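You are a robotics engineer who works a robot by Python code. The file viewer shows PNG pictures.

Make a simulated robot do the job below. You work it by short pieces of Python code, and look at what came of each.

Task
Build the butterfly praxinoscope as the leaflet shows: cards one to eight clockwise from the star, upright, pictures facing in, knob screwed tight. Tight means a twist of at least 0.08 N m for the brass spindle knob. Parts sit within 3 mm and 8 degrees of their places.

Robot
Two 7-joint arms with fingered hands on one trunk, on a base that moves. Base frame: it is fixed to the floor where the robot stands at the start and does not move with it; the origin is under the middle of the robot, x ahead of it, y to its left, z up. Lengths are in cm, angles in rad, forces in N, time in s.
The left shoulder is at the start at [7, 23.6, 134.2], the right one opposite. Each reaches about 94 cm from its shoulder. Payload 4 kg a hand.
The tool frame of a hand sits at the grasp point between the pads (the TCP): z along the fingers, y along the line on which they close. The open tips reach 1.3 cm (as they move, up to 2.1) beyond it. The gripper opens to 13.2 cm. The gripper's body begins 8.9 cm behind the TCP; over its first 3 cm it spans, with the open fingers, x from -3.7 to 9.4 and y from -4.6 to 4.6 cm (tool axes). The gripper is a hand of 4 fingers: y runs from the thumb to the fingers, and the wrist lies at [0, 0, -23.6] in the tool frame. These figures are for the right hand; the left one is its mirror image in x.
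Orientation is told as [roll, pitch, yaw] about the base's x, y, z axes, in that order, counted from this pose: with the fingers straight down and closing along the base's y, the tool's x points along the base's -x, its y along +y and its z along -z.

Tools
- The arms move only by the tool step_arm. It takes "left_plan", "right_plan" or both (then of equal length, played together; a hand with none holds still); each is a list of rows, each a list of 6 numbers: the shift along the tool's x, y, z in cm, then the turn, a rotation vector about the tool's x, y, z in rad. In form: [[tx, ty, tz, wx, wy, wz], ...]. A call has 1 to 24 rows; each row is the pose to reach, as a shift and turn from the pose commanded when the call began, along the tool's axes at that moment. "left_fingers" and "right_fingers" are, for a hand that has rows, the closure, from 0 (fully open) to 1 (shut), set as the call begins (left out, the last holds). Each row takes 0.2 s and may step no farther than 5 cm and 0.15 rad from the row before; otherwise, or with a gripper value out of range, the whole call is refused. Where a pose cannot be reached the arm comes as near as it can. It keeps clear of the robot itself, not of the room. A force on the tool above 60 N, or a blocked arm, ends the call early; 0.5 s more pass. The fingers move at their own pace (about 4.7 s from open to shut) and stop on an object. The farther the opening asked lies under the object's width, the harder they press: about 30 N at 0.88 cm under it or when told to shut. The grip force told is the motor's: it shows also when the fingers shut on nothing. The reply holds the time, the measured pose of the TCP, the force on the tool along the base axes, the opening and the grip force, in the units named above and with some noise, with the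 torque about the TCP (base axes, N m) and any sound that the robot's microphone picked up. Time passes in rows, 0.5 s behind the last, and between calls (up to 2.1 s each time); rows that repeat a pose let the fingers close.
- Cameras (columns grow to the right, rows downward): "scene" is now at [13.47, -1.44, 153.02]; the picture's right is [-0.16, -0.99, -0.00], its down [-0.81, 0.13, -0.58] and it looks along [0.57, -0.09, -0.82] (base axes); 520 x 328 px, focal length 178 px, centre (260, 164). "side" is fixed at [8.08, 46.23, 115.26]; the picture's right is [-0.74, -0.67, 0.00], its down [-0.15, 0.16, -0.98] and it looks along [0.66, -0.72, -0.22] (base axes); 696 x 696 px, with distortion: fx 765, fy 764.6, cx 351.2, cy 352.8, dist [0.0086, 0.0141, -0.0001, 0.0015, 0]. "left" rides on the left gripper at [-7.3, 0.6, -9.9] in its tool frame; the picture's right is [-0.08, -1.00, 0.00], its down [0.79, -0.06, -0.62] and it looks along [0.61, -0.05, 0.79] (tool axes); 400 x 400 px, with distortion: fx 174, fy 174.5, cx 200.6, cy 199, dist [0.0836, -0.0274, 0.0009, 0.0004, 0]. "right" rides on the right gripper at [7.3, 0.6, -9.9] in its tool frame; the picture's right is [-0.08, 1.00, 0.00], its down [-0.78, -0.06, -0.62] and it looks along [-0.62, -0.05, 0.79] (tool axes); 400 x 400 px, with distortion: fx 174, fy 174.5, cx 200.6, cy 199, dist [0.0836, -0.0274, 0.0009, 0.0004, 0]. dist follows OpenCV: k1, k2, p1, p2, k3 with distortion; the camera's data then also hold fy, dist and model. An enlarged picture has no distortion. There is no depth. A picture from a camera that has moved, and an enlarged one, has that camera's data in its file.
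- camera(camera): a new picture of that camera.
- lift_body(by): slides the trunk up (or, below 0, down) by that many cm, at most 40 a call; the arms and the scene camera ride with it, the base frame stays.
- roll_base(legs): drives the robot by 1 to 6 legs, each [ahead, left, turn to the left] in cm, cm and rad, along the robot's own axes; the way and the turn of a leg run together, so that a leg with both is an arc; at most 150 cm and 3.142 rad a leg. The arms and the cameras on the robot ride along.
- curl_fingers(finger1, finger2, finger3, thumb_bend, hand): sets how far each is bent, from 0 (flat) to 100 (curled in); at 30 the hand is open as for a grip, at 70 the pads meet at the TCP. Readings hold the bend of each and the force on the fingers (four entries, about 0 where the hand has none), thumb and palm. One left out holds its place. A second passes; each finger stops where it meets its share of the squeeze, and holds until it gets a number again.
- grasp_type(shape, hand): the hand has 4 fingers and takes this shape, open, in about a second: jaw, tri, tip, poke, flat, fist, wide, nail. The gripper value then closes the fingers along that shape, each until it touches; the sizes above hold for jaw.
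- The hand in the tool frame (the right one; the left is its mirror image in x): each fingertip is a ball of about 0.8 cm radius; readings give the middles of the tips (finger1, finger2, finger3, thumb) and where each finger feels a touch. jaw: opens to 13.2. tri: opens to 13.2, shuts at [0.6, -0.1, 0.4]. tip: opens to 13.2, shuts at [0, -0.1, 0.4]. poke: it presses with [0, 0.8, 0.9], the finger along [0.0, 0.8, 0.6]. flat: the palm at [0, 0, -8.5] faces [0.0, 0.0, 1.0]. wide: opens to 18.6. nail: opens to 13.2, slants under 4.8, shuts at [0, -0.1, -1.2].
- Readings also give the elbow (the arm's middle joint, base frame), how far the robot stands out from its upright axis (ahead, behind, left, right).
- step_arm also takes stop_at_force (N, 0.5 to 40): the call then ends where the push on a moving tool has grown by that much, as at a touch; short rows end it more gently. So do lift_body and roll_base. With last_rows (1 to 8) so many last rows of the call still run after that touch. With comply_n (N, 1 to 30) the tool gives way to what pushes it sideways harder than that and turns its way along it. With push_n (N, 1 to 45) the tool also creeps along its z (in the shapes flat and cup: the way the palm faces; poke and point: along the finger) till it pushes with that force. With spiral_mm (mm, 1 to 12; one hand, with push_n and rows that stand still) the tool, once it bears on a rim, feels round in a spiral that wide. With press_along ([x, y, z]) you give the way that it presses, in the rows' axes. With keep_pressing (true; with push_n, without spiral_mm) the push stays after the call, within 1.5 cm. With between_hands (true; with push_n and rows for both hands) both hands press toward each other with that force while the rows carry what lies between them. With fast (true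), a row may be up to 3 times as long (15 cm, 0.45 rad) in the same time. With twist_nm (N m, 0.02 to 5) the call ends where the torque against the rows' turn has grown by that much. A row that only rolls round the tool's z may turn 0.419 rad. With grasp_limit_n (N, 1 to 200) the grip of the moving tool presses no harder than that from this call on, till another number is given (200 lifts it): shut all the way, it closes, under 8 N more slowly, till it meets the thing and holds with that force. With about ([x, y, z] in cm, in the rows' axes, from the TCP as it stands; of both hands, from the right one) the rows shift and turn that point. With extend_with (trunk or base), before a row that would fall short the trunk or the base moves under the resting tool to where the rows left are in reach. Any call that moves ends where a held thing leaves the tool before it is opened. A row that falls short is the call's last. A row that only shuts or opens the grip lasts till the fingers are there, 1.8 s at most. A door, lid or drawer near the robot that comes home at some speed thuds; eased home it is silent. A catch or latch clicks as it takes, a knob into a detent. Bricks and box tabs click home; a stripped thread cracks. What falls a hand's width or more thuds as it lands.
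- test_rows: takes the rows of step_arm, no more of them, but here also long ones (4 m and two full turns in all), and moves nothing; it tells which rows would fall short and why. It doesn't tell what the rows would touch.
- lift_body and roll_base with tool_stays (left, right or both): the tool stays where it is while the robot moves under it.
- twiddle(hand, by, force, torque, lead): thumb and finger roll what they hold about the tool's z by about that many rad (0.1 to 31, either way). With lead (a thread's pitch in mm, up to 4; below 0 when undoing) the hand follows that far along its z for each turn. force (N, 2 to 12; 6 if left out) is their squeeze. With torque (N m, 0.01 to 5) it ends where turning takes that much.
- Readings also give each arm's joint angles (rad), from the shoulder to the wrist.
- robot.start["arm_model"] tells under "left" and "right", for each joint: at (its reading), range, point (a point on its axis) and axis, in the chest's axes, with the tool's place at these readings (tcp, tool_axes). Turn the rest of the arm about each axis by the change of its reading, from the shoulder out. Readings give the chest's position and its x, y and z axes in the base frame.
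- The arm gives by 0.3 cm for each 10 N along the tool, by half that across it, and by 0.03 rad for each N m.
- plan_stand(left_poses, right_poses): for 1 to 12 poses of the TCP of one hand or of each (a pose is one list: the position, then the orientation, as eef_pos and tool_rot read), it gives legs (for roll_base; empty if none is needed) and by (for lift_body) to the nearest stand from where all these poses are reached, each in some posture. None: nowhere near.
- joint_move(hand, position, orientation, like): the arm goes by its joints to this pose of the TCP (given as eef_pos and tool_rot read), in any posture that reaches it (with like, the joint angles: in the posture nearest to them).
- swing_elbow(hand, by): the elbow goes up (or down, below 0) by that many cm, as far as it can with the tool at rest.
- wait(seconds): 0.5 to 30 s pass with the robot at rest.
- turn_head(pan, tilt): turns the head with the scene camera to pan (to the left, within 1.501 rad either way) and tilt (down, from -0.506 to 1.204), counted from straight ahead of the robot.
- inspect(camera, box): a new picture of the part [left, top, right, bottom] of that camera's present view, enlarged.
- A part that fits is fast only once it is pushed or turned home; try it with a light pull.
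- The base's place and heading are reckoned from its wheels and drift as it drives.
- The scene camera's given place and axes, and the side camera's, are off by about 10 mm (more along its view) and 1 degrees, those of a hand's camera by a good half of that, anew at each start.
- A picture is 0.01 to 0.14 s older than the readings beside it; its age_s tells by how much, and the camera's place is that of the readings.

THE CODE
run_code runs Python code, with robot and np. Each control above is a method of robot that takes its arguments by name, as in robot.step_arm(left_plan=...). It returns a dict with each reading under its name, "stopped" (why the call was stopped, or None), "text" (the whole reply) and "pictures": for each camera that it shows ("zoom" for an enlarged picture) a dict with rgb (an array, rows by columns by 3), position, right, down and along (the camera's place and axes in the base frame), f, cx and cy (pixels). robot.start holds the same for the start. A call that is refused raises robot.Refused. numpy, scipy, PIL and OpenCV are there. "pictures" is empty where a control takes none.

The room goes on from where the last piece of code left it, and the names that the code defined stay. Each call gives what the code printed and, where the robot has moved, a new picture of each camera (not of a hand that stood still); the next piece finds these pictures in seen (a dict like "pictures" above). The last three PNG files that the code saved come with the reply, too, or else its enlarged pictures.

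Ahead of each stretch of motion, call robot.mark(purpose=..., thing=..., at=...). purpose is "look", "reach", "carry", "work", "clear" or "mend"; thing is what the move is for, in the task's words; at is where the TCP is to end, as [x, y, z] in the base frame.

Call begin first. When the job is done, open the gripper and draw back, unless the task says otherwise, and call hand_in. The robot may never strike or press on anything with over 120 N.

Request:
begin()

```text
The code runs in /workdir/runs/start0.
time: 0.0
left_eef_pos: [47.73, 8.87, 116.25]
left_tool_rot: [0.001, 0.001, 0.001]
left_contact_force: [0.0, 0.8, 0.4]
left_torque: [0.01, 0.02, -0.03]
left_opening: 13.17
left_grip_force: 0.1
left_shape: jaw
left_bend: [30.0, 30.0, 30.0, 30.0]
left_finger forces: [0.0, 0.2, 0.0, 0.0, 0.0, 0.0]
left_fingertips: [[-2.3, 7.4, 0.45], [-0.02, 7.39, 0.53], [2.34, 7.41, 0.54], [0.03, -7.59, 0.41]]
left_joint angles: [2.258, 0.391, -2.023, 1.934, -1.19, 0.527, -1.642]
left_elbow: [33.29, 34.41, 154.21]
right_eef_pos: [39.14, -37.57, 111.17]
right_tool_rot: [0.003, 0.001, 0.0]
right_contact_force: [-0.1, -0.4, -0.1]
right_torque: [0.0, 0.0, 0.03]
right_opening: 13.2
right_grip_force: 0.1
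right_shape: jaw
right_bend: [30.0, 30.0, 30.0, 30.0]
right_finger forces: [0.0, 0.0, 0.0, 0.0, 0.0, 0.0]
right_fingertips: [[2.25, 7.47, 0.49], [-0.01, 7.42, 0.55], [-2.29, 7.45, 0.43], [-0.02, -7.54, 0.42]]
right_joint angles: [-0.295, 2.161, 0.253, 2.262, -1.124, 0.363, 0.939]
right_elbow: [15.6, -51.59, 152.34]
trunk travel left (down, up): [-82.1, 11.9]
robot x, y, heading: [-0.08, 0.05, 0.004]
stands out: [57.7, 28.8, 41.3, 60.6]
chest position: [0.36, -0.14, 134.07]
chest axes: [[1.0, 0.0, -0.003], [0.0, 1.0, 0.0011], [0.003, -0.0011, 1.0]]
head pan, tilt: [-0.157, 0.955]
at 0 s; pictures: scene, right, left, side
```

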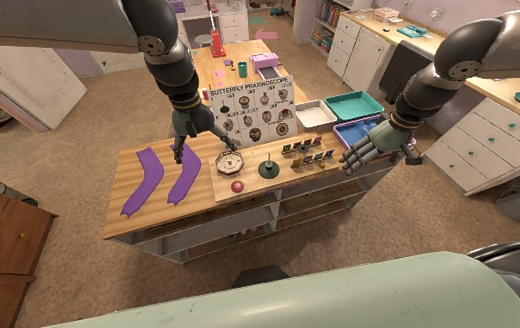

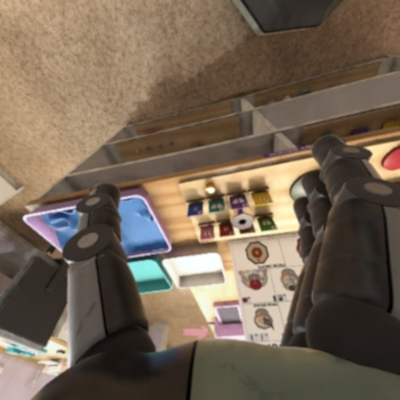

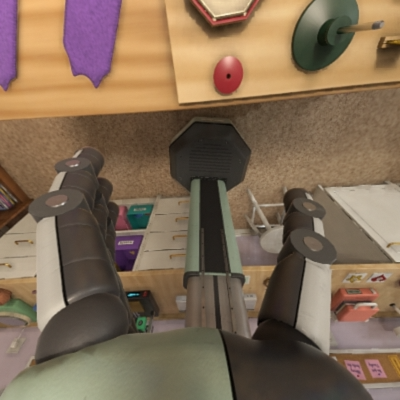

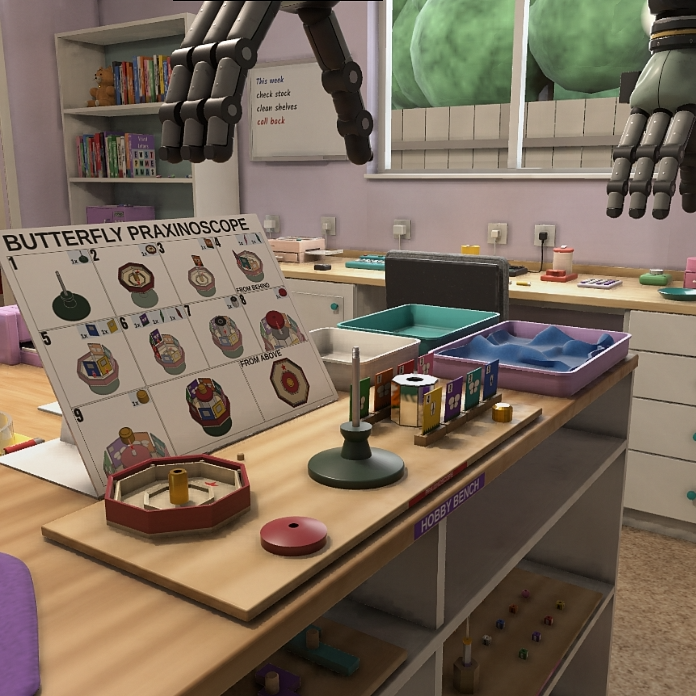

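```python
from PIL import Image
import cv2
def save(p,name,scale=1):
    im=Image.fromarray(p['rgb'] if isinstance(p,dict) else p)
    if scale!=1: im=im.resize((int(im.width*scale),int(im.height*scale)),Image.LANCZOS)
    im.save(name)
def insp(cam,box,name,scale=1):
    r=robot.inspect(camera=cam,box=box)
    p=r['pictures']['zoom']; save(p,name,scale)
    return p
p=insp('side',[0,200,340,520],'a.png')
print({k:(v if k!='rgb' else v.shape) for k,v in p.items()})
p=insp('scene',[200,70,305,155],'b.png')
print({k:(v if k!='rgb' else v.shape) for k,v in p.items()})
p=insp('scene',[205,125,345,205],'c.png')
print(robot.start.keys())
print({k:(v if k!='rgb' else v.shape) for k,v in robot.start['pictures']['side'].items()})
print(robot.start['arm_model'])
```

```text
{'position': array([  8.08,  46.23, 115.26]), 'right': array([-0.7405, -0.672 ,  0.    ]), 'down': array([-0.1481,  0.1632, -0.9754]), 'along': array([ 0.6555, -0.7223, -0.2203]), 'f': 1566.7, 'cx': 718.9, 'cy': 333.2, 'age_s': 0.046, 'rgb': (696, 696, 3)}
{'position': array([ 13.47,  -1.44, 153.02]), 'right': array([-1.569e-01, -9.876e-01, -6.000e-04]), 'down': array([-0.8074,  0.1286, -0.5758]), 'along': array([ 0.5687, -0.0899, -0.8176]), 'f': 688.7, 'cx': 288.9, 'cy': 362.7, 'age_s': 0.041, 'rgb': (328, 520, 3)}
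dict_keys(['stopped', 'text', 'time', 'left_eef_pos', 'left_tool_rot', 'left_contact_force', 'left_torque', 'left_opening', 'left_grip_force', 'left_shape', 'left_bend', 'left_finger forces', 'left_fingertips', 'left_joint angles', 'left_elbow', 'right_eef_pos', 'right_tool_rot', 'right_contact_force', 'right_torque', 'right_opening', 'right_grip_force', 'right_shape', 'right_bend', 'right_finger forces', 'right_fingertips', 'right_joint angles', 'right_elbow', 'trunk travel left (down, up)', 'robot x, y, heading', 'stands out', 'chest position', 'chest axes', 'head pan, tilt', 'pictures', 'arm_model'])
{'position': array([  8.08,  46.23, 115.26]), 'right': array([-0.7405, -0.672 ,  0.    ]), 'down': array([-0.1481,  0.1632, -0.9754]), 'along': array([ 0.6555, -0.7223, -0.2203]), 'f': 765.0, 'cx': 351.2, 'cy': 352.8, 'fy': 764.6, 'dist': array([ 0.0086,  0.0141, -0.0001,  0.0015,  0.    ]), 'model': 'radial', 'age_s': 0.046, 'rgb': (696, 696, 3)}
{'left': {'at': [2.25758, 0.39148, -2.02319, 1.93365, -1.19031, 0.52796, -1.64218], 'range': [[-1.15192, 2.96706], [-0.40143, 2.56563], [-2.56563, 2.56563], [0.03491, 2.51327], [-1.46608, 1.46608], [-2.00713, 2.00713], [-3.00197, 3.00197]], 'point': [[6.6, 16.37, 0.03], [6.6, 23.69, 0.02], [14.03, 27.68, 6.15], [33.07, 34.36, 20.07], [42.9, 8.98, 12.73], [46.88, 9.25, 5.97], [46.9, 9.25, 0.47]], 'axis': [[0.0, -1.0, 0.0011], [-0.6364, 0.0008, 0.7714], [-0.713, -0.3822, -0.5878], [0.4437, 0.4031, -0.8004], [-0.8593, -0.0623, -0.5077], [-0.0715, 0.9974, -0.0013], [-0.0047, 0.001, 1.0]], 'slides': [False, False, False, False, False, False, False], 'tcp': [46.99, 9.23, -17.66], 'tool_axes': [[-1.0, -0.0003, -0.0047], [-0.0002, 1.0, -0.001], [0.0047, -0.001, -1.0]]}, 'right': {'at': [-0.29566, 2.16054, 0.25307, 2.26125, -1.12364, 0.3639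, 0.93881], 'range': [[-1.15192, 2.96706], [-0.40143, 2.56563], [-2.56563, 2.56563], [0.03491, 2.51327], [-1.46608, 1.46608], [-2.00713, 2.00713], [-3.00197, 3.00197]], 'point': [[6.6, -16.08, 0.06], [6.6, -23.41, 0.07], [8.27, -32.06, 5.63], [15.28, -51.82, 18.35], [36.09, -35.73, 8.23], [38.38, -37.38, 0.9], [38.41, -37.39, -4.6]], 'axis': [[0.0, -1.0, 0.0011], [-0.9574, 0.0003, 0.2886], [0.1605, -0.8305, 0.5334], [-0.0075, 0.5394, 0.842], [0.7524, -0.5516, 0.36], [0.5907, 0.8069, 0.0019], [0.0047, -0.0011, -1.0]], 'slides': [False, False, False, False, False, False, False], 'tcp': [38.49, -37.41, -22.73], 'tool_axes': [[-1.0, -0.0001, -0.0047], [-0.0001, 1.0, -0.0011], [0.0047, -0.0011, -1.0]]}}
at 0 s; pictures: a.png, b.png, c.png
```

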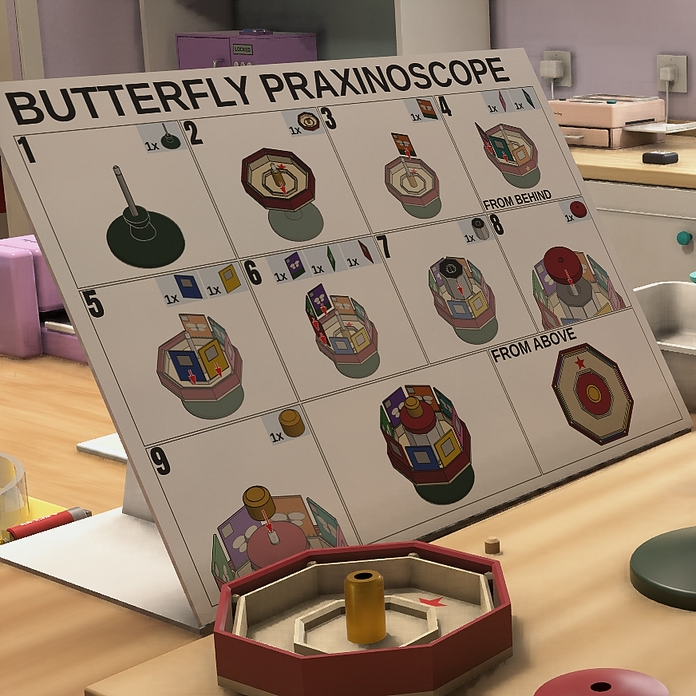

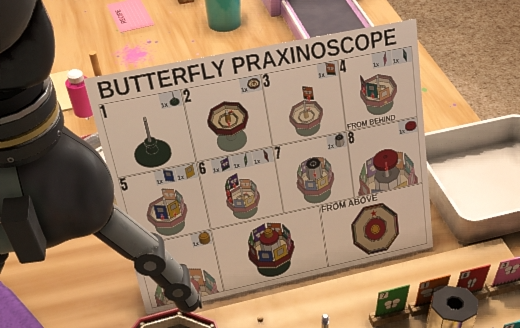

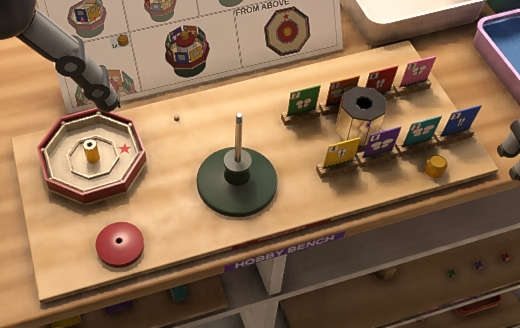

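```python
p=insp('side',[85,235,205,355],'a.png')
p=insp('side',[180,230,300,350],'b.png')
p=insp('side',[55,305,205,455],'c.png')
```

```text
at 0 s; pictures: a.png, b.png, c.png
```

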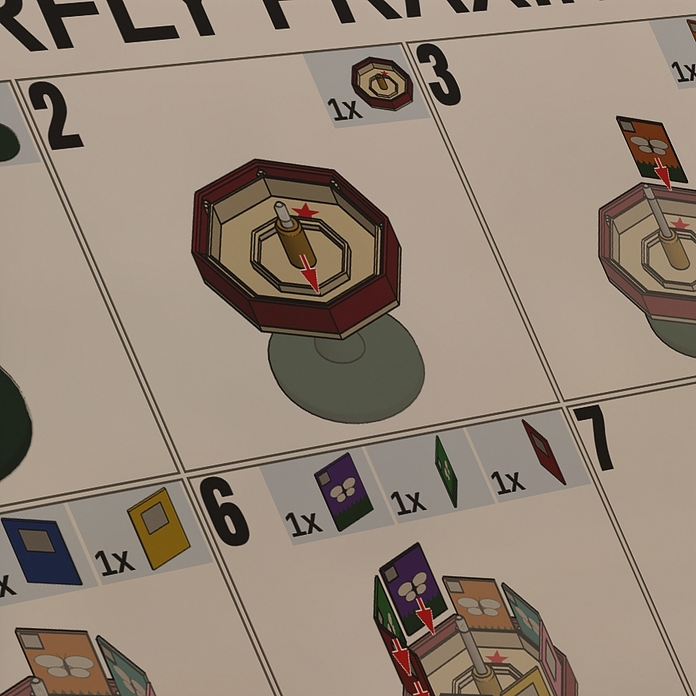

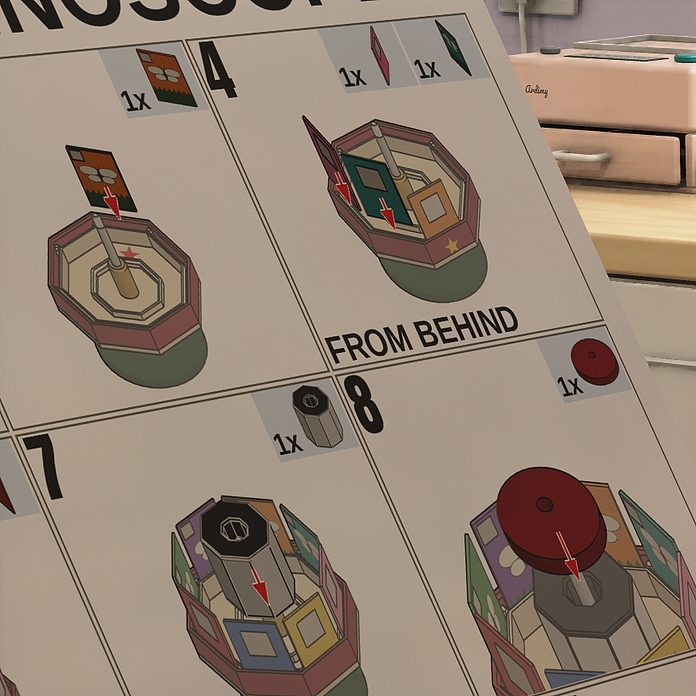

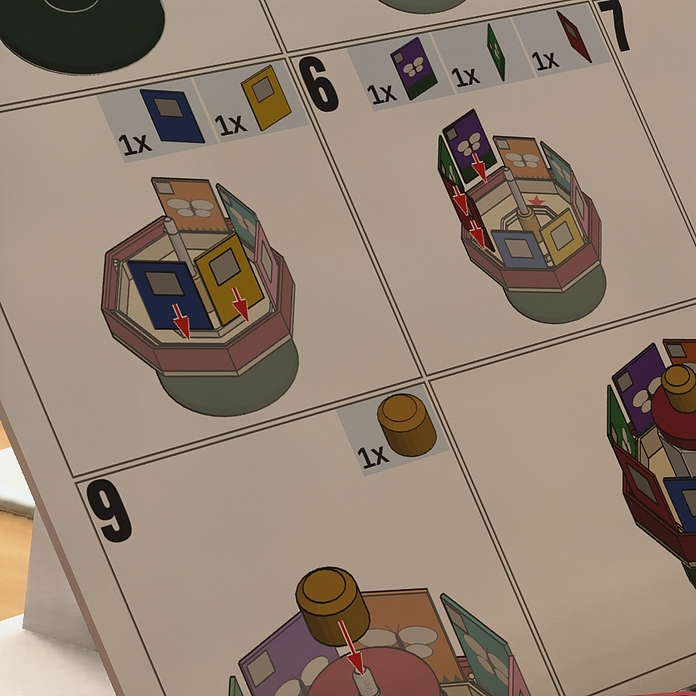

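```python
p=insp('side',[195,285,315,405],'a.png')
p=insp('side',[70,375,190,495],'b.png')
p=insp('side',[155,345,275,465],'c.png')
```

```text
at 0 s; pictures: a.png, b.png, c.png
```

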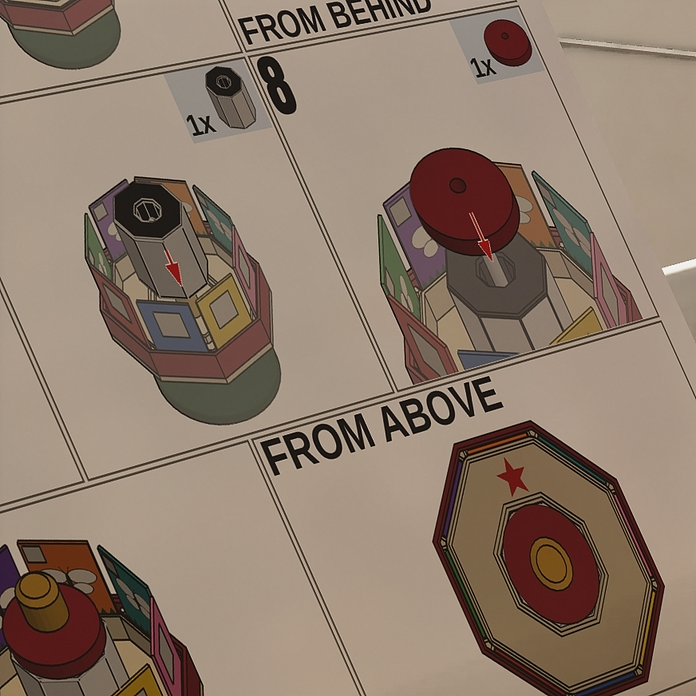

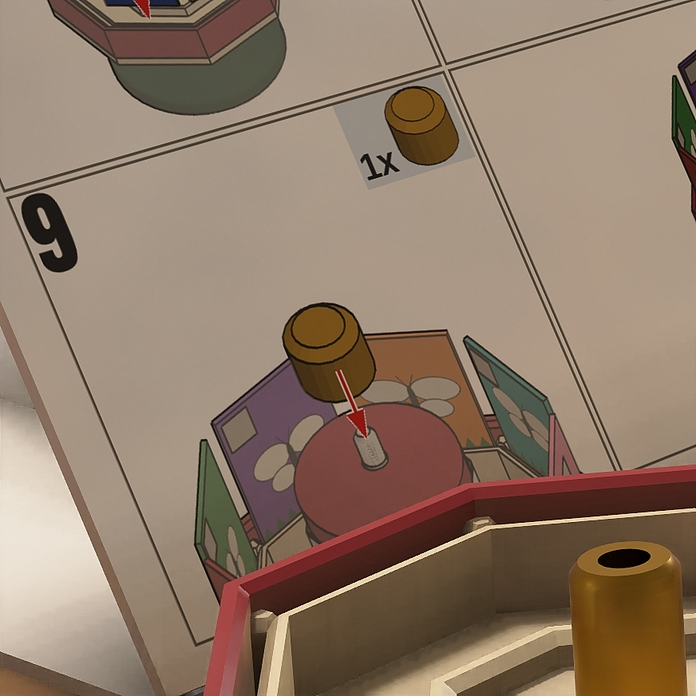

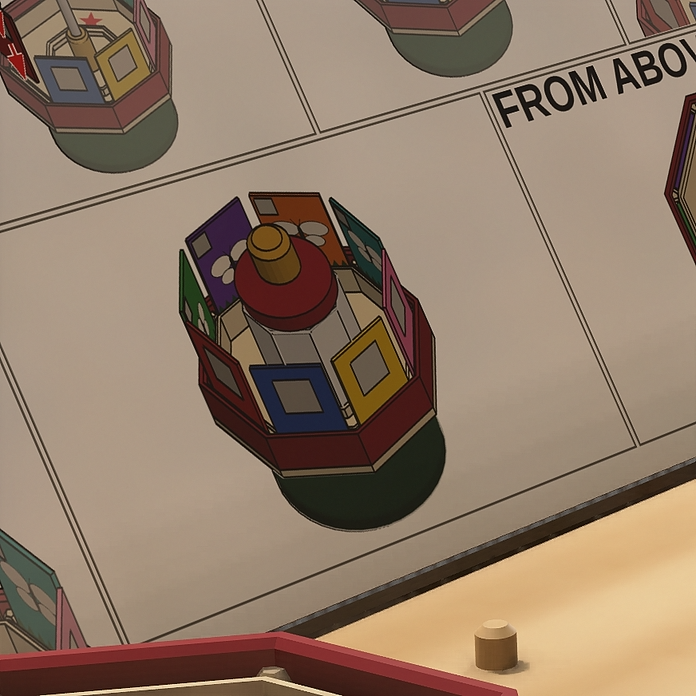

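```python
p=insp('side',[350,320,520,490],'a.png')
p=insp('scene',[275,130,340,175],'b.png',2)
p=insp('side',[95,400,265,570],'c.png')
```

```text
at 0 s; pictures: a.png, b.png, c.png
```

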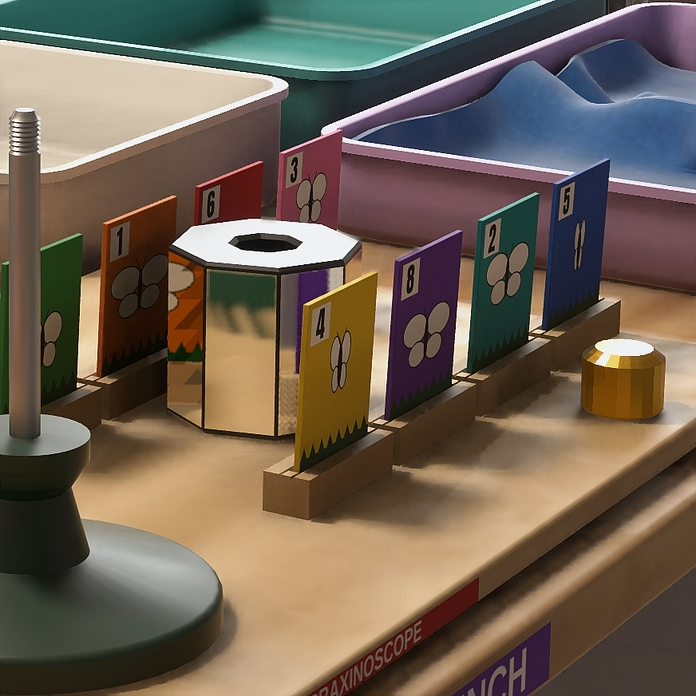

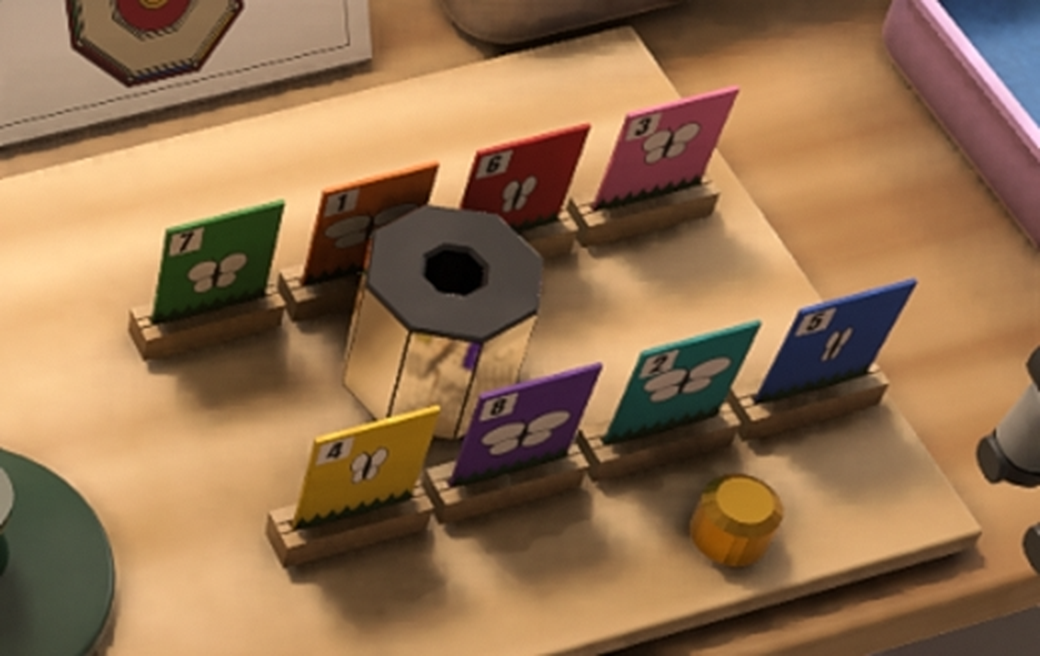

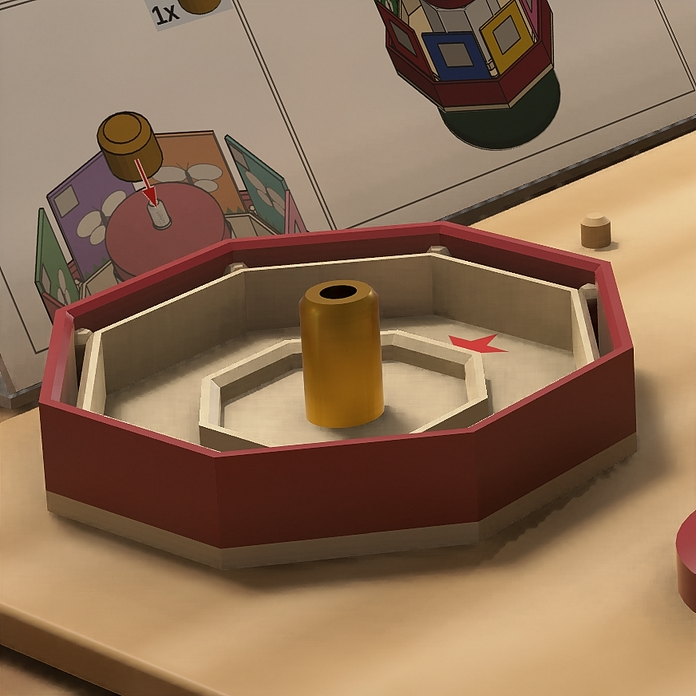

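```python
Z={}
Z['sc_drum']=insp('scene',[205,140,292,195],'a.png',2)
Z['sd_drum']=insp('side',[100,420,260,580],'b.png')
Z['sd_stand']=insp('side',[240,330,480,570],'c.png')
for k,p in Z.items(): print(k,{kk:(v if kk!='rgb' else v.shape) for kk,v in p.items()})
```

```text
sc_drum {'position': array([ 13.47,  -1.44, 153.02]), 'right': array([-1.569e-01, -9.876e-01, -6.000e-04]), 'down': array([-0.8074,  0.1286, -0.5758]), 'along': array([ 0.5687, -0.0899, -0.8176]), 'f': 1064.4, 'cx': 328.6, 'cy': 143.1, 'age_s': 0.041, 'rgb': (328, 520, 3)}
sd_drum {'position': array([  8.08,  46.23, 115.26]), 'right': array([-0.7405, -0.672 ,  0.    ]), 'down': array([-0.1481,  0.1632, -0.9754]), 'along': array([ 0.6555, -0.7223, -0.2203]), 'f': 3327.2, 'cx': 1092.7, 'cy': -292.5, 'age_s': 0.046, 'rgb': (696, 696, 3)}
sd_stand {'position': array([  8.08,  46.23, 115.26]), 'right': array([-0.7405, -0.672 ,  0.    ]), 'down': array([-0.1481,  0.1632, -0.9754]), 'along': array([ 0.6555, -0.7223, -0.2203]), 'f': 2218.1, 'cx': 322.6, 'cy': 66.1, 'age_s': 0.046, 'rgb': (696, 696, 3)}
at 0 s; pictures: a.png, b.png, c.png
```

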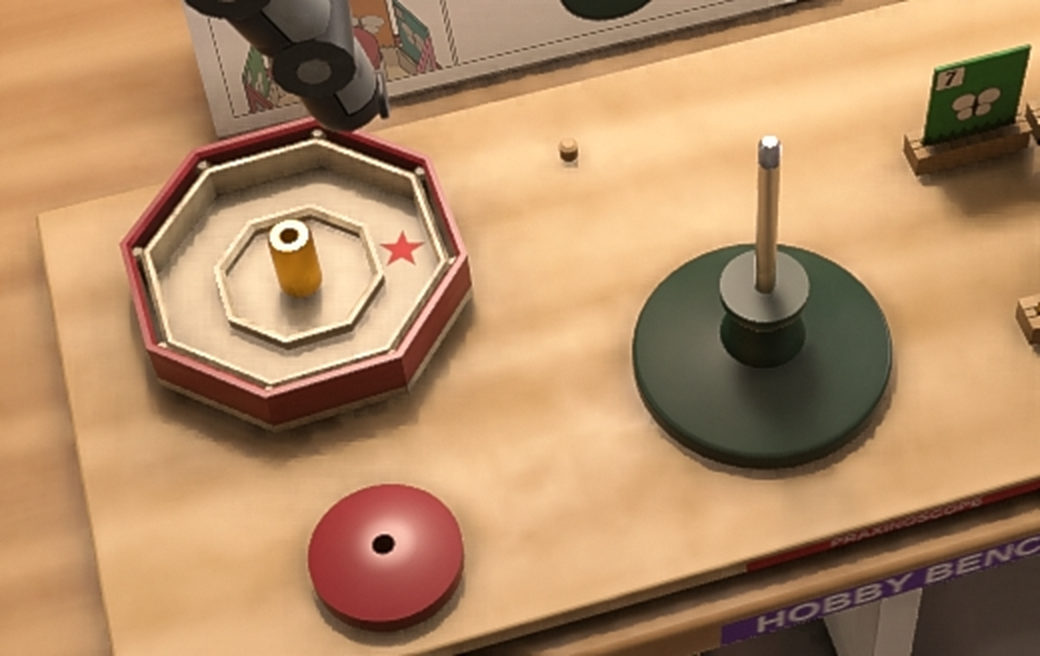

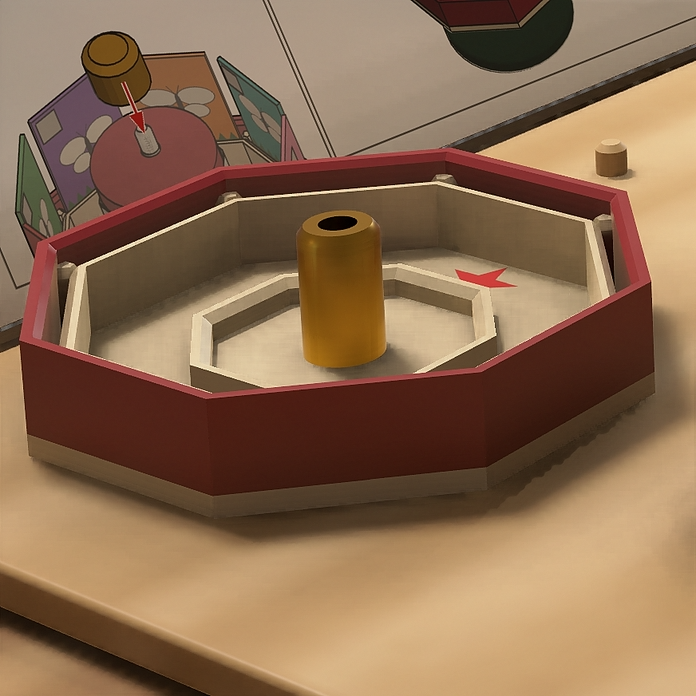

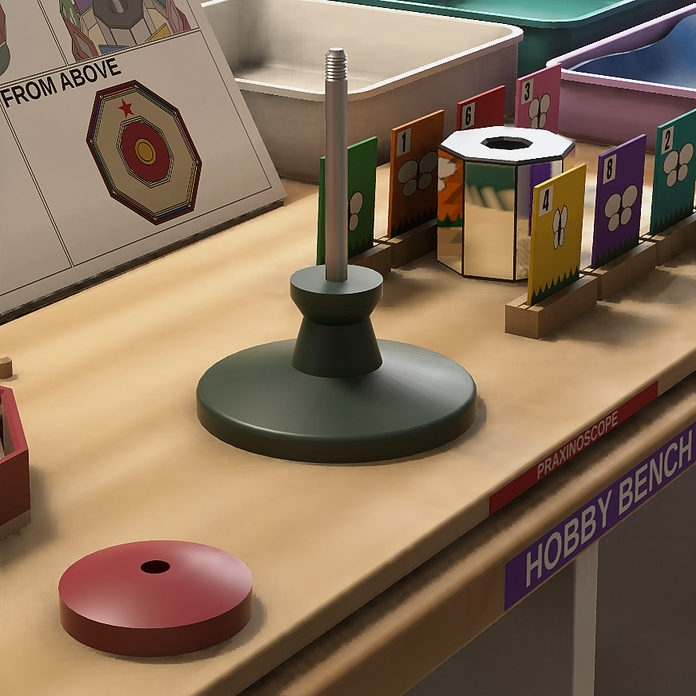

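```python
Z['l0']=insp('left',[180,0,400,120],'a.png',2)
Z['r0']=insp('right',[175,160,295,280],'b.png',2)
for k in ['l0','r0']: print(k,{kk:(v if kk!='rgb' else v.shape) for kk,v in Z[k].items()})
```

```text
l0 {'position': array([ 55.04,   9.49, 125.94]), 'right': array([ 7.80e-02, -9.97e-01, -5.00e-04]), 'down': array([-0.7843, -0.0617,  0.6173]), 'along': array([-0.6155, -0.0477, -0.7867]), 'f': 328.7, 'cx': 38.3, 'cy': 367.3, 'age_s': 0.039, 'rgb': (400, 400, 3)}
r0 {'position': array([ 31.75, -37.08, 120.92]), 'right': array([0.0766, 0.9971, 0.0017]), 'down': array([ 0.7855, -0.0614,  0.6157]), 'along': array([ 0.614 , -0.0459, -0.7879]), 'f': 590.1, 'cx': 86.8, 'cy': 131.0, 'age_s': 0.041, 'rgb': (400, 400, 3)}
at 0 s; pictures: a.png, b.png
```

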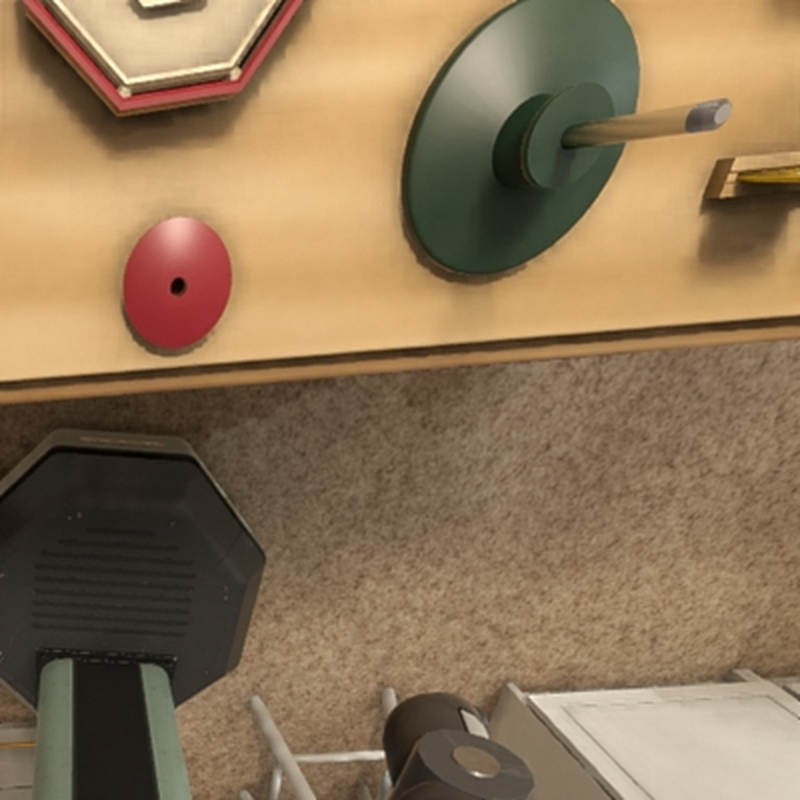

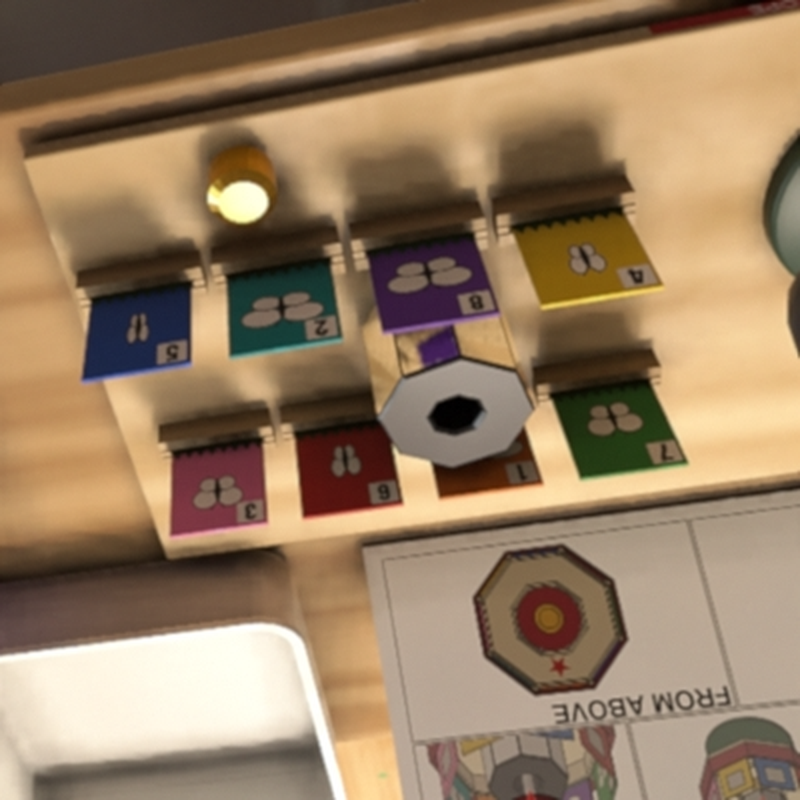

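```python
Z['sd_cards']=insp('side',[350,320,520,490],'a.png',1.5)
Z['sc_cards']=insp('scene',[265,125,352,180],'b.png',2)
Z['sd_hand']=insp('side',[140,0,400,260],'c.png')
```

```text
at 0 s; pictures: a.png, b.png, c.png
```

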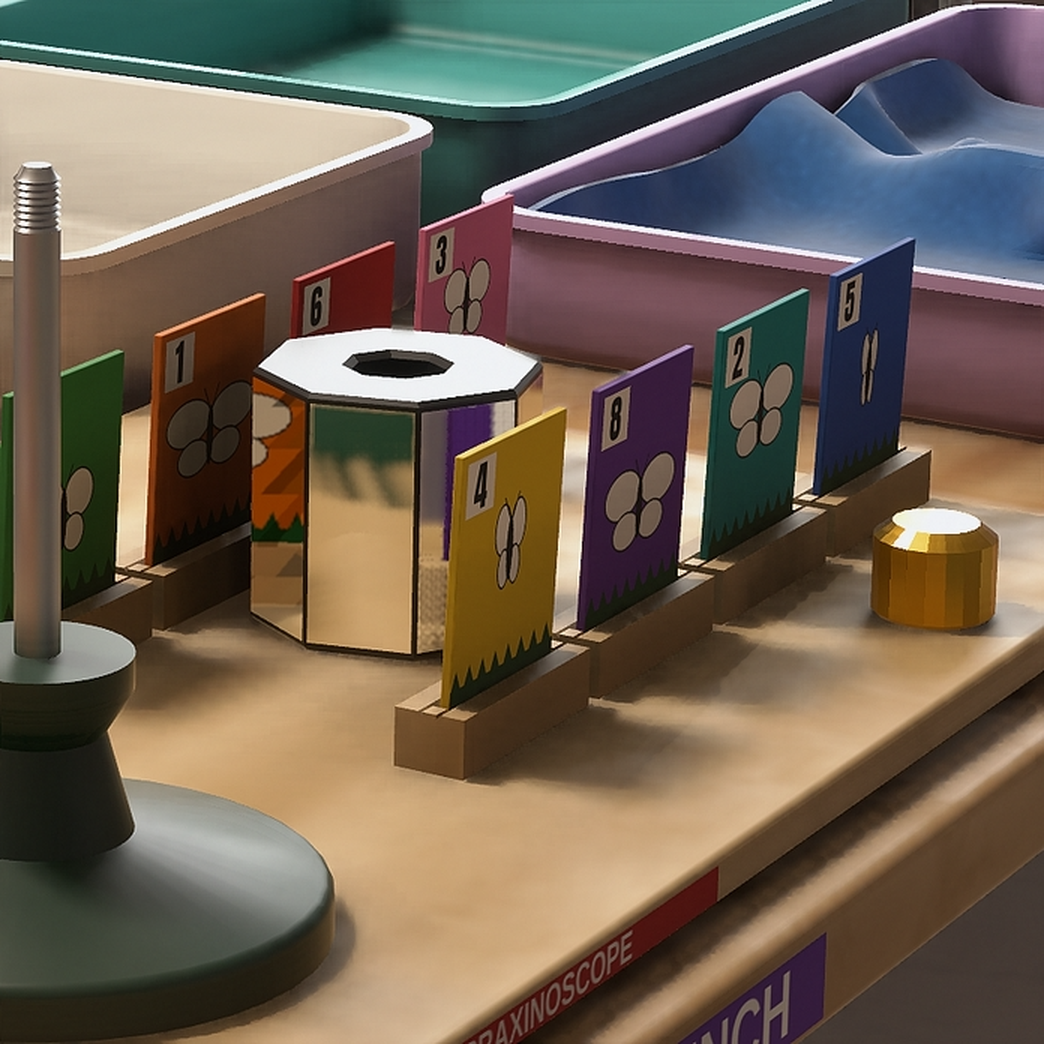

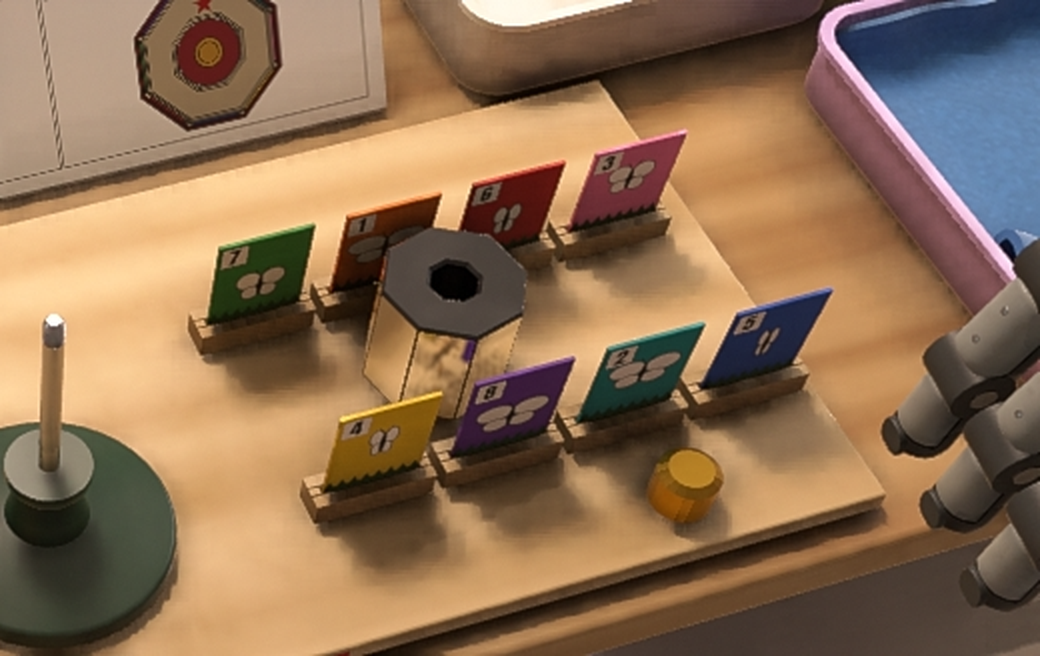

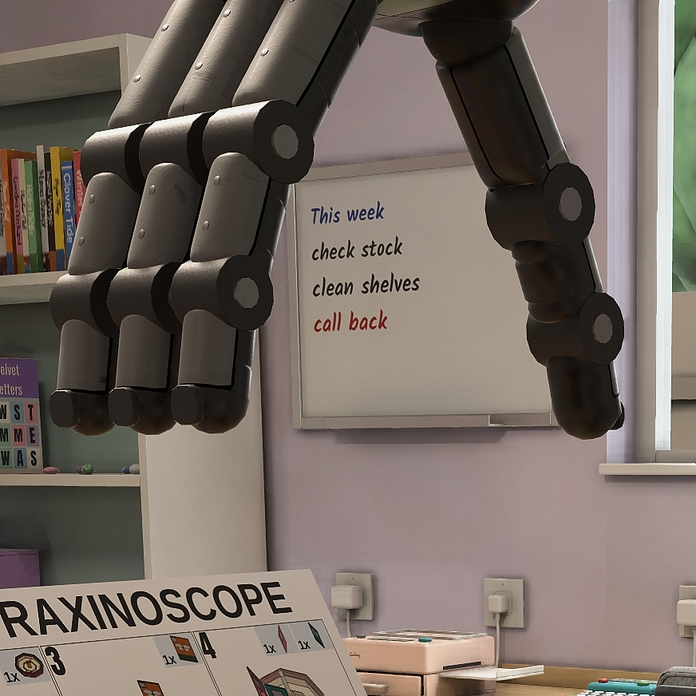

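```python
from scipy.spatial.transform import Rotation as Rot
from scipy.optimize import least_squares
np.set_printoptions(precision=3,suppress=True,linewidth=160)
R0=np.diag([-1.,1,-1])
def rpy2R(r): return Rot.from_euler('xyz',r).as_matrix()@R0
def R2rpy(R): return Rot.from_matrix(R@R0.T).as_euler('xyz')
def camR(p):
    M=np.stack([p['right'],p['down'],p['along']],1); u,s,vt=np.linalg.svd(M); return u@vt
def nrm(p,uv,s=1):
    u=(uv[0]+.5)/s-.5; v=(uv[1]+.5)/s-.5
    return np.array([(u-p['cx'])/p['f'],(v-p['cy'])/p['f']])
OBS={
'sc_drum':('scene',2,dict(ST=(769,144),HT=(289,236),CH=(383,544),PT=(568,145),V0=(121,245),V1=(197,152),V3=(429,158),V4=(467,256),V5=(405,359),V6=(266,398),V7=(149,350),c7L=(935,64),c7R=(1029,46))),
'sd_drum':('side',1,dict(HT=(338,222),PT=(611,143),V7=(208,399),V6=(478,375),V5=(651,281),V4=(626,192),V3=(447,149),V1=(38,245),V0=(20,342))),
'sd_stand':('side',1,dict(ST=(336,50),CH=(154,567),MT=(507,143))),
'sd_cards':('side',1.5,dict(ST=(36,165),MT=(399,363),KT=(937,520),c4L=(460,457),c4R=(563,408),c8L=(597,391),c8R=(690,346),c2L=(721,330),c2R=(806,290),c5L=(834,275),c5R=(912,238),c7L=(7,394),c7R=(120,350),c1L=(158,334),c1R=(262,293),c6L=(297,279),c6R=(392,242),c3L=(423,229),c3R=(511,195))),
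'sc_cards':('scene',2,dict(ST=(54,322),MT=(456,279),KT=(690,468),c4L=(340,419),c4R=(442,393),c8L=(476,382),c8R=(575,358),c2L=(608,347),c2R=(704,324),c5L=(737,313),c5R=(832,290),c7L=(220,246),c7R=(315,225),c1L=(348,214),c1R=(441,194),c6L=(474,182),c6R=(565,162),c3L=(597,151),c3R=(686,131),Bfr=(598,81),Bnr=(885,495))),
'r0':('right',2,dict(MT=(458,413),KT=(242,202),c4L=(662,288),c4R=(543,305),c8L=(499,313),c8R=(384,332),c2L=(341,338),c2R=(231,356),c5L=(191,363),c5R=(82,380),c7L=(688,463),c7R=(582,477),c1L=(543,484),c1R=(440,497),c6L=(403,503),c6R=(304,517),c3L=(268,523),c3R=(171,536),Bnr=(25,155),Bfr=(168,558))),
'l0':('left',2,dict(ST=(721,112),CH=(178,286),V7=(119,110),V6=(243,93))),
}
S=robot.start
def tips(r,h): 
    return np.array(r[h+'_eef_pos'])+np.array(r[h+'_fingertips'])@rpy2R(r[h+'_tool_rot']).T
TL=tips(S,'left'); TR=tips(S,'right'); print(TL,TR)
KNOWN=[('sd_hand','side',1,(90,407),TL[0]),('sd_hand','side',1,(150,405),TL[1]),('sd_hand','side',1,(218,403),TL[2]),('sd_hand','side',1,(583,405),TL[3])]
CAMS=['scene','side','left','right']
CAL={c:np.zeros(6) for c in CAMS}
def campose(p,cam,cal=None):
    d=(cal or CAL)[cam]; R=camR(p)
    return np.array(p['position'])+R@d[:3], R@Rot.from_rotvec(d[3:]).as_matrix()
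def ray(p,cam,uv,s=1,cal=None):
    o,R=campose(p,cam,cal); d=R@np.append(nrm(p,uv,s),1); return o,d/np.linalg.norm(d)
def tri(rays):
    A=sum(np.eye(3)-np.outer(d,d) for o,d in rays); b=sum((np.eye(3)-np.outer(d,d))@o for o,d in rays); return np.linalg.solve(A,b)
def proj(p,cam,X,s=1,cal=None):
    o,R=campose(p,cam,cal); q=(np.asarray(X)-o)@R
    uv=q[...,:2]/q[...,2:]*p['f']+[p['cx'],p['cy']]
    return (uv+.5)*s-.5
def onz(p,cam,uv,z,s=1):
    o,d=ray(p,cam,uv,s); return o+d*(z-o[2])/d[2]
names=sorted({n for v in OBS.values() for n in v[2]})
P0={n:tri([ray(Z[k],v[0],v[2][n],v[1]) for k,v in OBS.items() if n in v[2]]) for n in names}
def res(x):
    cal={c:x[6*i:6*i+6] for i,c in enumerate(CAMS)}
    P=dict(zip(names,x[24:].reshape(-1,3)))
    r=[]
    for c in CAMS:
        k=1 if c in('scene','side') else .55
        r+=list(cal[c]/(np.array([.6,.6,1.0,.01,.01,.01])*k))
    for k,(c,s,d) in OBS.items():
        for n,uv in d.items(): r+=list((proj(Z[k],c,P[n],s,cal)-uv)/2.)
    for k,c,s,uv,X in KNOWN: r+=list((proj(Z[k],c,X,s,cal)-uv)/5.)
    for g in (['c%d%s'%(i,e) for i in range(1,9) for e in 'LR'],[n for n in names if n[0]=='V'],['Bfr','Bnr']):
        z=np.array([P[n][2] for n in g]); r+=list((z-z.mean())/.02)
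    return np.array(r)
x0=np.concatenate([np.zeros(24)]+[P0[n] for n in names])
sol=least_squares(res,x0)
print(sol.cost,len(sol.fun)-len(x0))
for i,c in enumerate(CAMS): CAL[c]=sol.x[6*i:6*i+6]; print(c,CAL[c])
P=dict(zip(names,sol.x[24:].reshape(-1,3)))
sd=np.sqrt(np.diag(np.linalg.inv(sol.jac.T@sol.jac)))[24:].reshape(-1,3)
for n,s_ in zip(names,sd): print(n,P0[n],P[n],s_)
```

```text
[[ 50.022  16.273 115.805]
 [ 47.742  16.261 115.727]
 [ 45.382  16.278 115.72 ]
 [ 47.707   1.28  115.832]] [[ 36.89  -30.099 110.705]
 [ 39.149 -30.148 110.642]
 [ 41.43  -30.119 110.76 ]
 [ 39.16  -45.109 110.727]]
1177.7470647730079 118
scene [-0.452 -2.146 -0.3   -0.002 -0.007  0.005]
side [-0.166  0.08   3.143 -0.009  0.003 -0.007]
left [-2.253  3.054 -5.579  0.004 -0.036  0.008]
right [-0.24   1.086  0.136 -0.003 -0.004 -0.003]
Bfr [ 76.083 -40.671  86.107] [ 80.149 -41.413  84.504] [0.49  0.414 0.328]
Bnr [ 53.    -43.763  86.71 ] [ 56.191 -44.895  84.505] [0.326 0.4   0.328]
CH [52.493  3.574 85.149] [52.916  4.162 85.978] [0.233 0.19  0.219]
HT [65.194  5.862 87.513] [66.174  5.793 87.709] [0.281 0.209 0.211]
KT [ 55.833 -36.454  86.975] [ 57.67  -36.901  86.299] [0.283 0.338 0.222]
MT [ 64.234 -28.8    90.237] [ 65.708 -29.212  89.644] [0.294 0.306 0.202]
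PT [69.951 -5.644 85.064] [71.134 -5.706 85.016] [0.312 0.241 0.232]
ST [ 58.744 -11.495  97.604] [ 60.151 -11.822  97.434] [0.231 0.229 0.146]
V0 [66.723 12.629 86.378] [67.569 12.474 86.731] [0.287 0.206 0.209]
V1 [71.04   9.58  86.393] [71.883  9.479 86.722] [0.308 0.215 0.209]
V3 [68.887  0.151 86.706] [70.025  0.063 86.732] [0.296 0.221 0.209]
V4 [63.707 -0.929 86.718] [64.88  -0.974 86.736] [0.27  0.214 0.209]
V5 [59.453  1.896 86.57 ] [60.573  1.932 86.736] [0.25  0.202 0.209]
V6 [59.674  5.365 85.903] [60.44   6.607 86.642] [0.246 0.192 0.209]
V7 [60.082 10.451 87.235] [61.656 11.668 86.811] [0.253 0.191 0.209]
c1L [ 67.473 -25.492  90.7  ] [ 69.168 -25.737  90.307] [0.304 0.295 0.196]
c1R [ 67.872 -29.39   90.771] [ 69.684 -29.71   90.309] [0.314 0.313 0.196]
c2L [ 59.141 -33.328  90.909] [ 61.    -33.715  90.311] [0.28  0.32  0.196]
c2R [ 59.545 -37.146  91.03 ] [ 61.527 -37.676  90.314] [0.291 0.342 0.196]
c3L [ 68.809 -36.114  90.925] [ 70.777 -36.624  90.31 ] [0.336 0.35  0.197]
c3R [ 69.216 -39.973  91.006] [ 71.299 -40.611  90.31 ] [0.35  0.374 0.197]
c4L [ 57.809 -22.673  90.661] [ 59.411 -22.803  90.307] [0.255 0.269 0.194]
c4R [ 58.233 -26.598  90.768] [ 59.945 -26.797  90.31 ] [0.263 0.286 0.195]
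c5L [ 59.766 -38.539  91.075] [ 61.783 -39.133  90.316] [0.296 0.35  0.196]
c5R [ 60.197 -42.406  91.169] [ 62.335 -43.165  90.315] [0.309 0.375 0.197]
c6L [ 68.135 -30.828  90.807] [ 69.962 -31.188  90.309] [0.319 0.321 0.196]
c6R [ 68.538 -34.686  90.9  ] [ 70.487 -35.153  90.31 ] [0.331 0.342 0.197]
c7L [ 66.48  -20.266  90.583] [ 68.38  -20.306  90.31 ] [0.291 0.27  0.195]
c7R [ 66.873 -24.15   90.638] [ 68.877 -24.248  90.307] [0.299 0.286 0.196]
c8L [ 58.478 -28.02   90.781] [ 60.201 -28.254  90.308] [0.266 0.293 0.195]
c8R [ 58.909 -31.905  90.903] [ 60.754 -32.252  90.312] [0.276 0.312 0.195]
at 0 s; pictures: none, as the robot has not moved
```

```python
OBS['l0']=('left',2,dict(ST=(721,112),CH=(178,286),V6=(119,110),V5=(243,93)))
P0={n:tri([ray(Z[k],v[0],v[2][n],v[1],{c:np.zeros(6) for c in CAMS}) for k,v in OBS.items() if n in v[2]]) for n in names}
x0=np.concatenate([np.zeros(24)]+[P0[n] for n in names])
sol=least_squares(res,x0,loss='soft_l1',f_scale=2)
print(sol.cost,len(sol.fun)-len(x0))
for i,c in enumerate(CAMS): CAL[c]=sol.x[6*i:6*i+6]; print(c,CAL[c])
P=dict(zip(names,sol.x[24:].reshape(-1,3)))
sd=np.sqrt(np.diag(np.linalg.inv(sol.jac.T@sol.jac)))[24:].reshape(-1,3)
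for n,s_ in zip(names,sd): print(n,P0[n],P[n],s_)
for k,(c,s,d) in OBS.items():
    for n,uv in d.items():
        e=proj(Z[k],c,P[n],s)-uv
        if np.abs(e).max()>2.5: print(k,n,e)
for k,c,s,uv,X in KNOWN: print(proj(Z[k],c,X,s)-uv)
```

```text
19.92622848838488 118
scene [-0.207 -0.85  -1.211  0.003 -0.017  0.011]
side [ 0.307  0.582  0.726 -0.01  -0.001 -0.   ]
left [-0.155  0.504 -0.552  0.    -0.004  0.002]
right [-0.014  0.113 -0.221 -0.002 -0.001 -0.   ]
Bfr [ 76.083 -40.671  86.107] [ 79.821 -41.094  83.629] [0.513 0.426 0.35 ]
Bnr [ 53.    -43.763  86.71 ] [ 55.498 -44.571  83.63 ] [0.345 0.412 0.35 ]
CH [52.493  3.574 85.149] [52.597  4.276 85.012] [0.251 0.199 0.236]
HT [65.194  5.862 87.513] [65.761  6.664 87.124] [0.296 0.22  0.224]
KT [ 55.833 -36.454  86.975] [ 56.854 -36.492  85.608] [0.299 0.346 0.237]
MT [ 64.234 -28.8    90.237] [ 65.022 -28.751  89.056] [0.307 0.313 0.215]
PT [69.951 -5.644 85.064] [70.746 -4.974 84.389] [0.325 0.248 0.246]
ST [ 58.744 -11.495  97.604] [ 59.277 -11.189  97.069] [0.245 0.235 0.156]
V0 [66.723 12.629 86.378] [67.224 13.49  86.153] [0.302 0.221 0.223]
V1 [71.04   9.58  86.393] [71.621 10.452 86.146] [0.323 0.23  0.223]
V3 [68.887  0.151 86.706] [69.635  0.872 86.154] [0.309 0.23  0.222]
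V4 [63.707 -0.929 86.718] [64.356 -0.183 86.156] [0.283 0.222 0.222]
V5 [59.648  2.154 86.439] [59.948  2.758 86.156] [0.26  0.207 0.222]
V6 [58.745  7.47  86.34 ] [58.976  8.142 86.151] [0.258 0.2   0.222]
V7 [61.535 11.571 86.381] [61.967 12.461 86.157] [0.278 0.21  0.222]
c1L [ 67.473 -25.492  90.7  ] [ 68.568 -25.257  89.727] [0.317 0.301 0.209]
c1R [ 67.872 -29.39   90.771] [ 69.067 -29.262  89.727] [0.327 0.32  0.209]
c2L [ 59.141 -33.328  90.909] [ 60.208 -33.289  89.724] [0.294 0.327 0.208]
c2R [ 59.545 -37.146  91.03 ] [ 60.723 -37.271  89.726] [0.305 0.35  0.209]
c3L [ 68.809 -36.114  90.925] [ 70.134 -36.221  89.725] [0.349 0.359 0.21 ]
c3R [ 69.216 -39.973  91.006] [ 70.639 -40.228  89.724] [0.363 0.383 0.21 ]
c4L [ 57.809 -22.673  90.661] [ 58.646 -22.301  89.724] [0.27  0.274 0.207]
c4R [ 58.233 -26.598  90.768] [ 59.169 -26.326  89.725] [0.277 0.291 0.208]
c5L [ 59.766 -38.539  91.075] [ 60.975 -38.734  89.728] [0.31  0.359 0.209]
c5R [ 60.197 -42.406  91.169] [ 61.514 -42.781  89.726] [0.323 0.385 0.21 ]
c6L [ 68.135 -30.828  90.807] [ 69.34  -30.75   89.726] [0.332 0.328 0.209]
c6R [ 68.538 -34.686  90.9  ] [ 69.849 -34.741  89.726] [0.344 0.35  0.21 ]
c7L [ 66.48  -20.266  90.583] [ 67.795 -19.778  89.732] [0.305 0.276 0.208]
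c7R [ 66.873 -24.15   90.638] [ 68.281 -23.758  89.728] [0.312 0.293 0.208]
c8L [ 58.478 -28.02   90.781] [ 59.422 -27.794  89.723] [0.28  0.298 0.208]
c8R [ 58.909 -31.905  90.903] [ 59.965 -31.817  89.726] [0.289 0.319 0.208]
sc_drum V1 [-2.89  -0.316]
sc_drum c7L [1.074 3.514]
[ 0.498 -4.954]
[-0.122 -1.214]
[-3.825 -0.733]
[4.736 4.878]
at 0 s; pictures: none, as the robot has not moved
```

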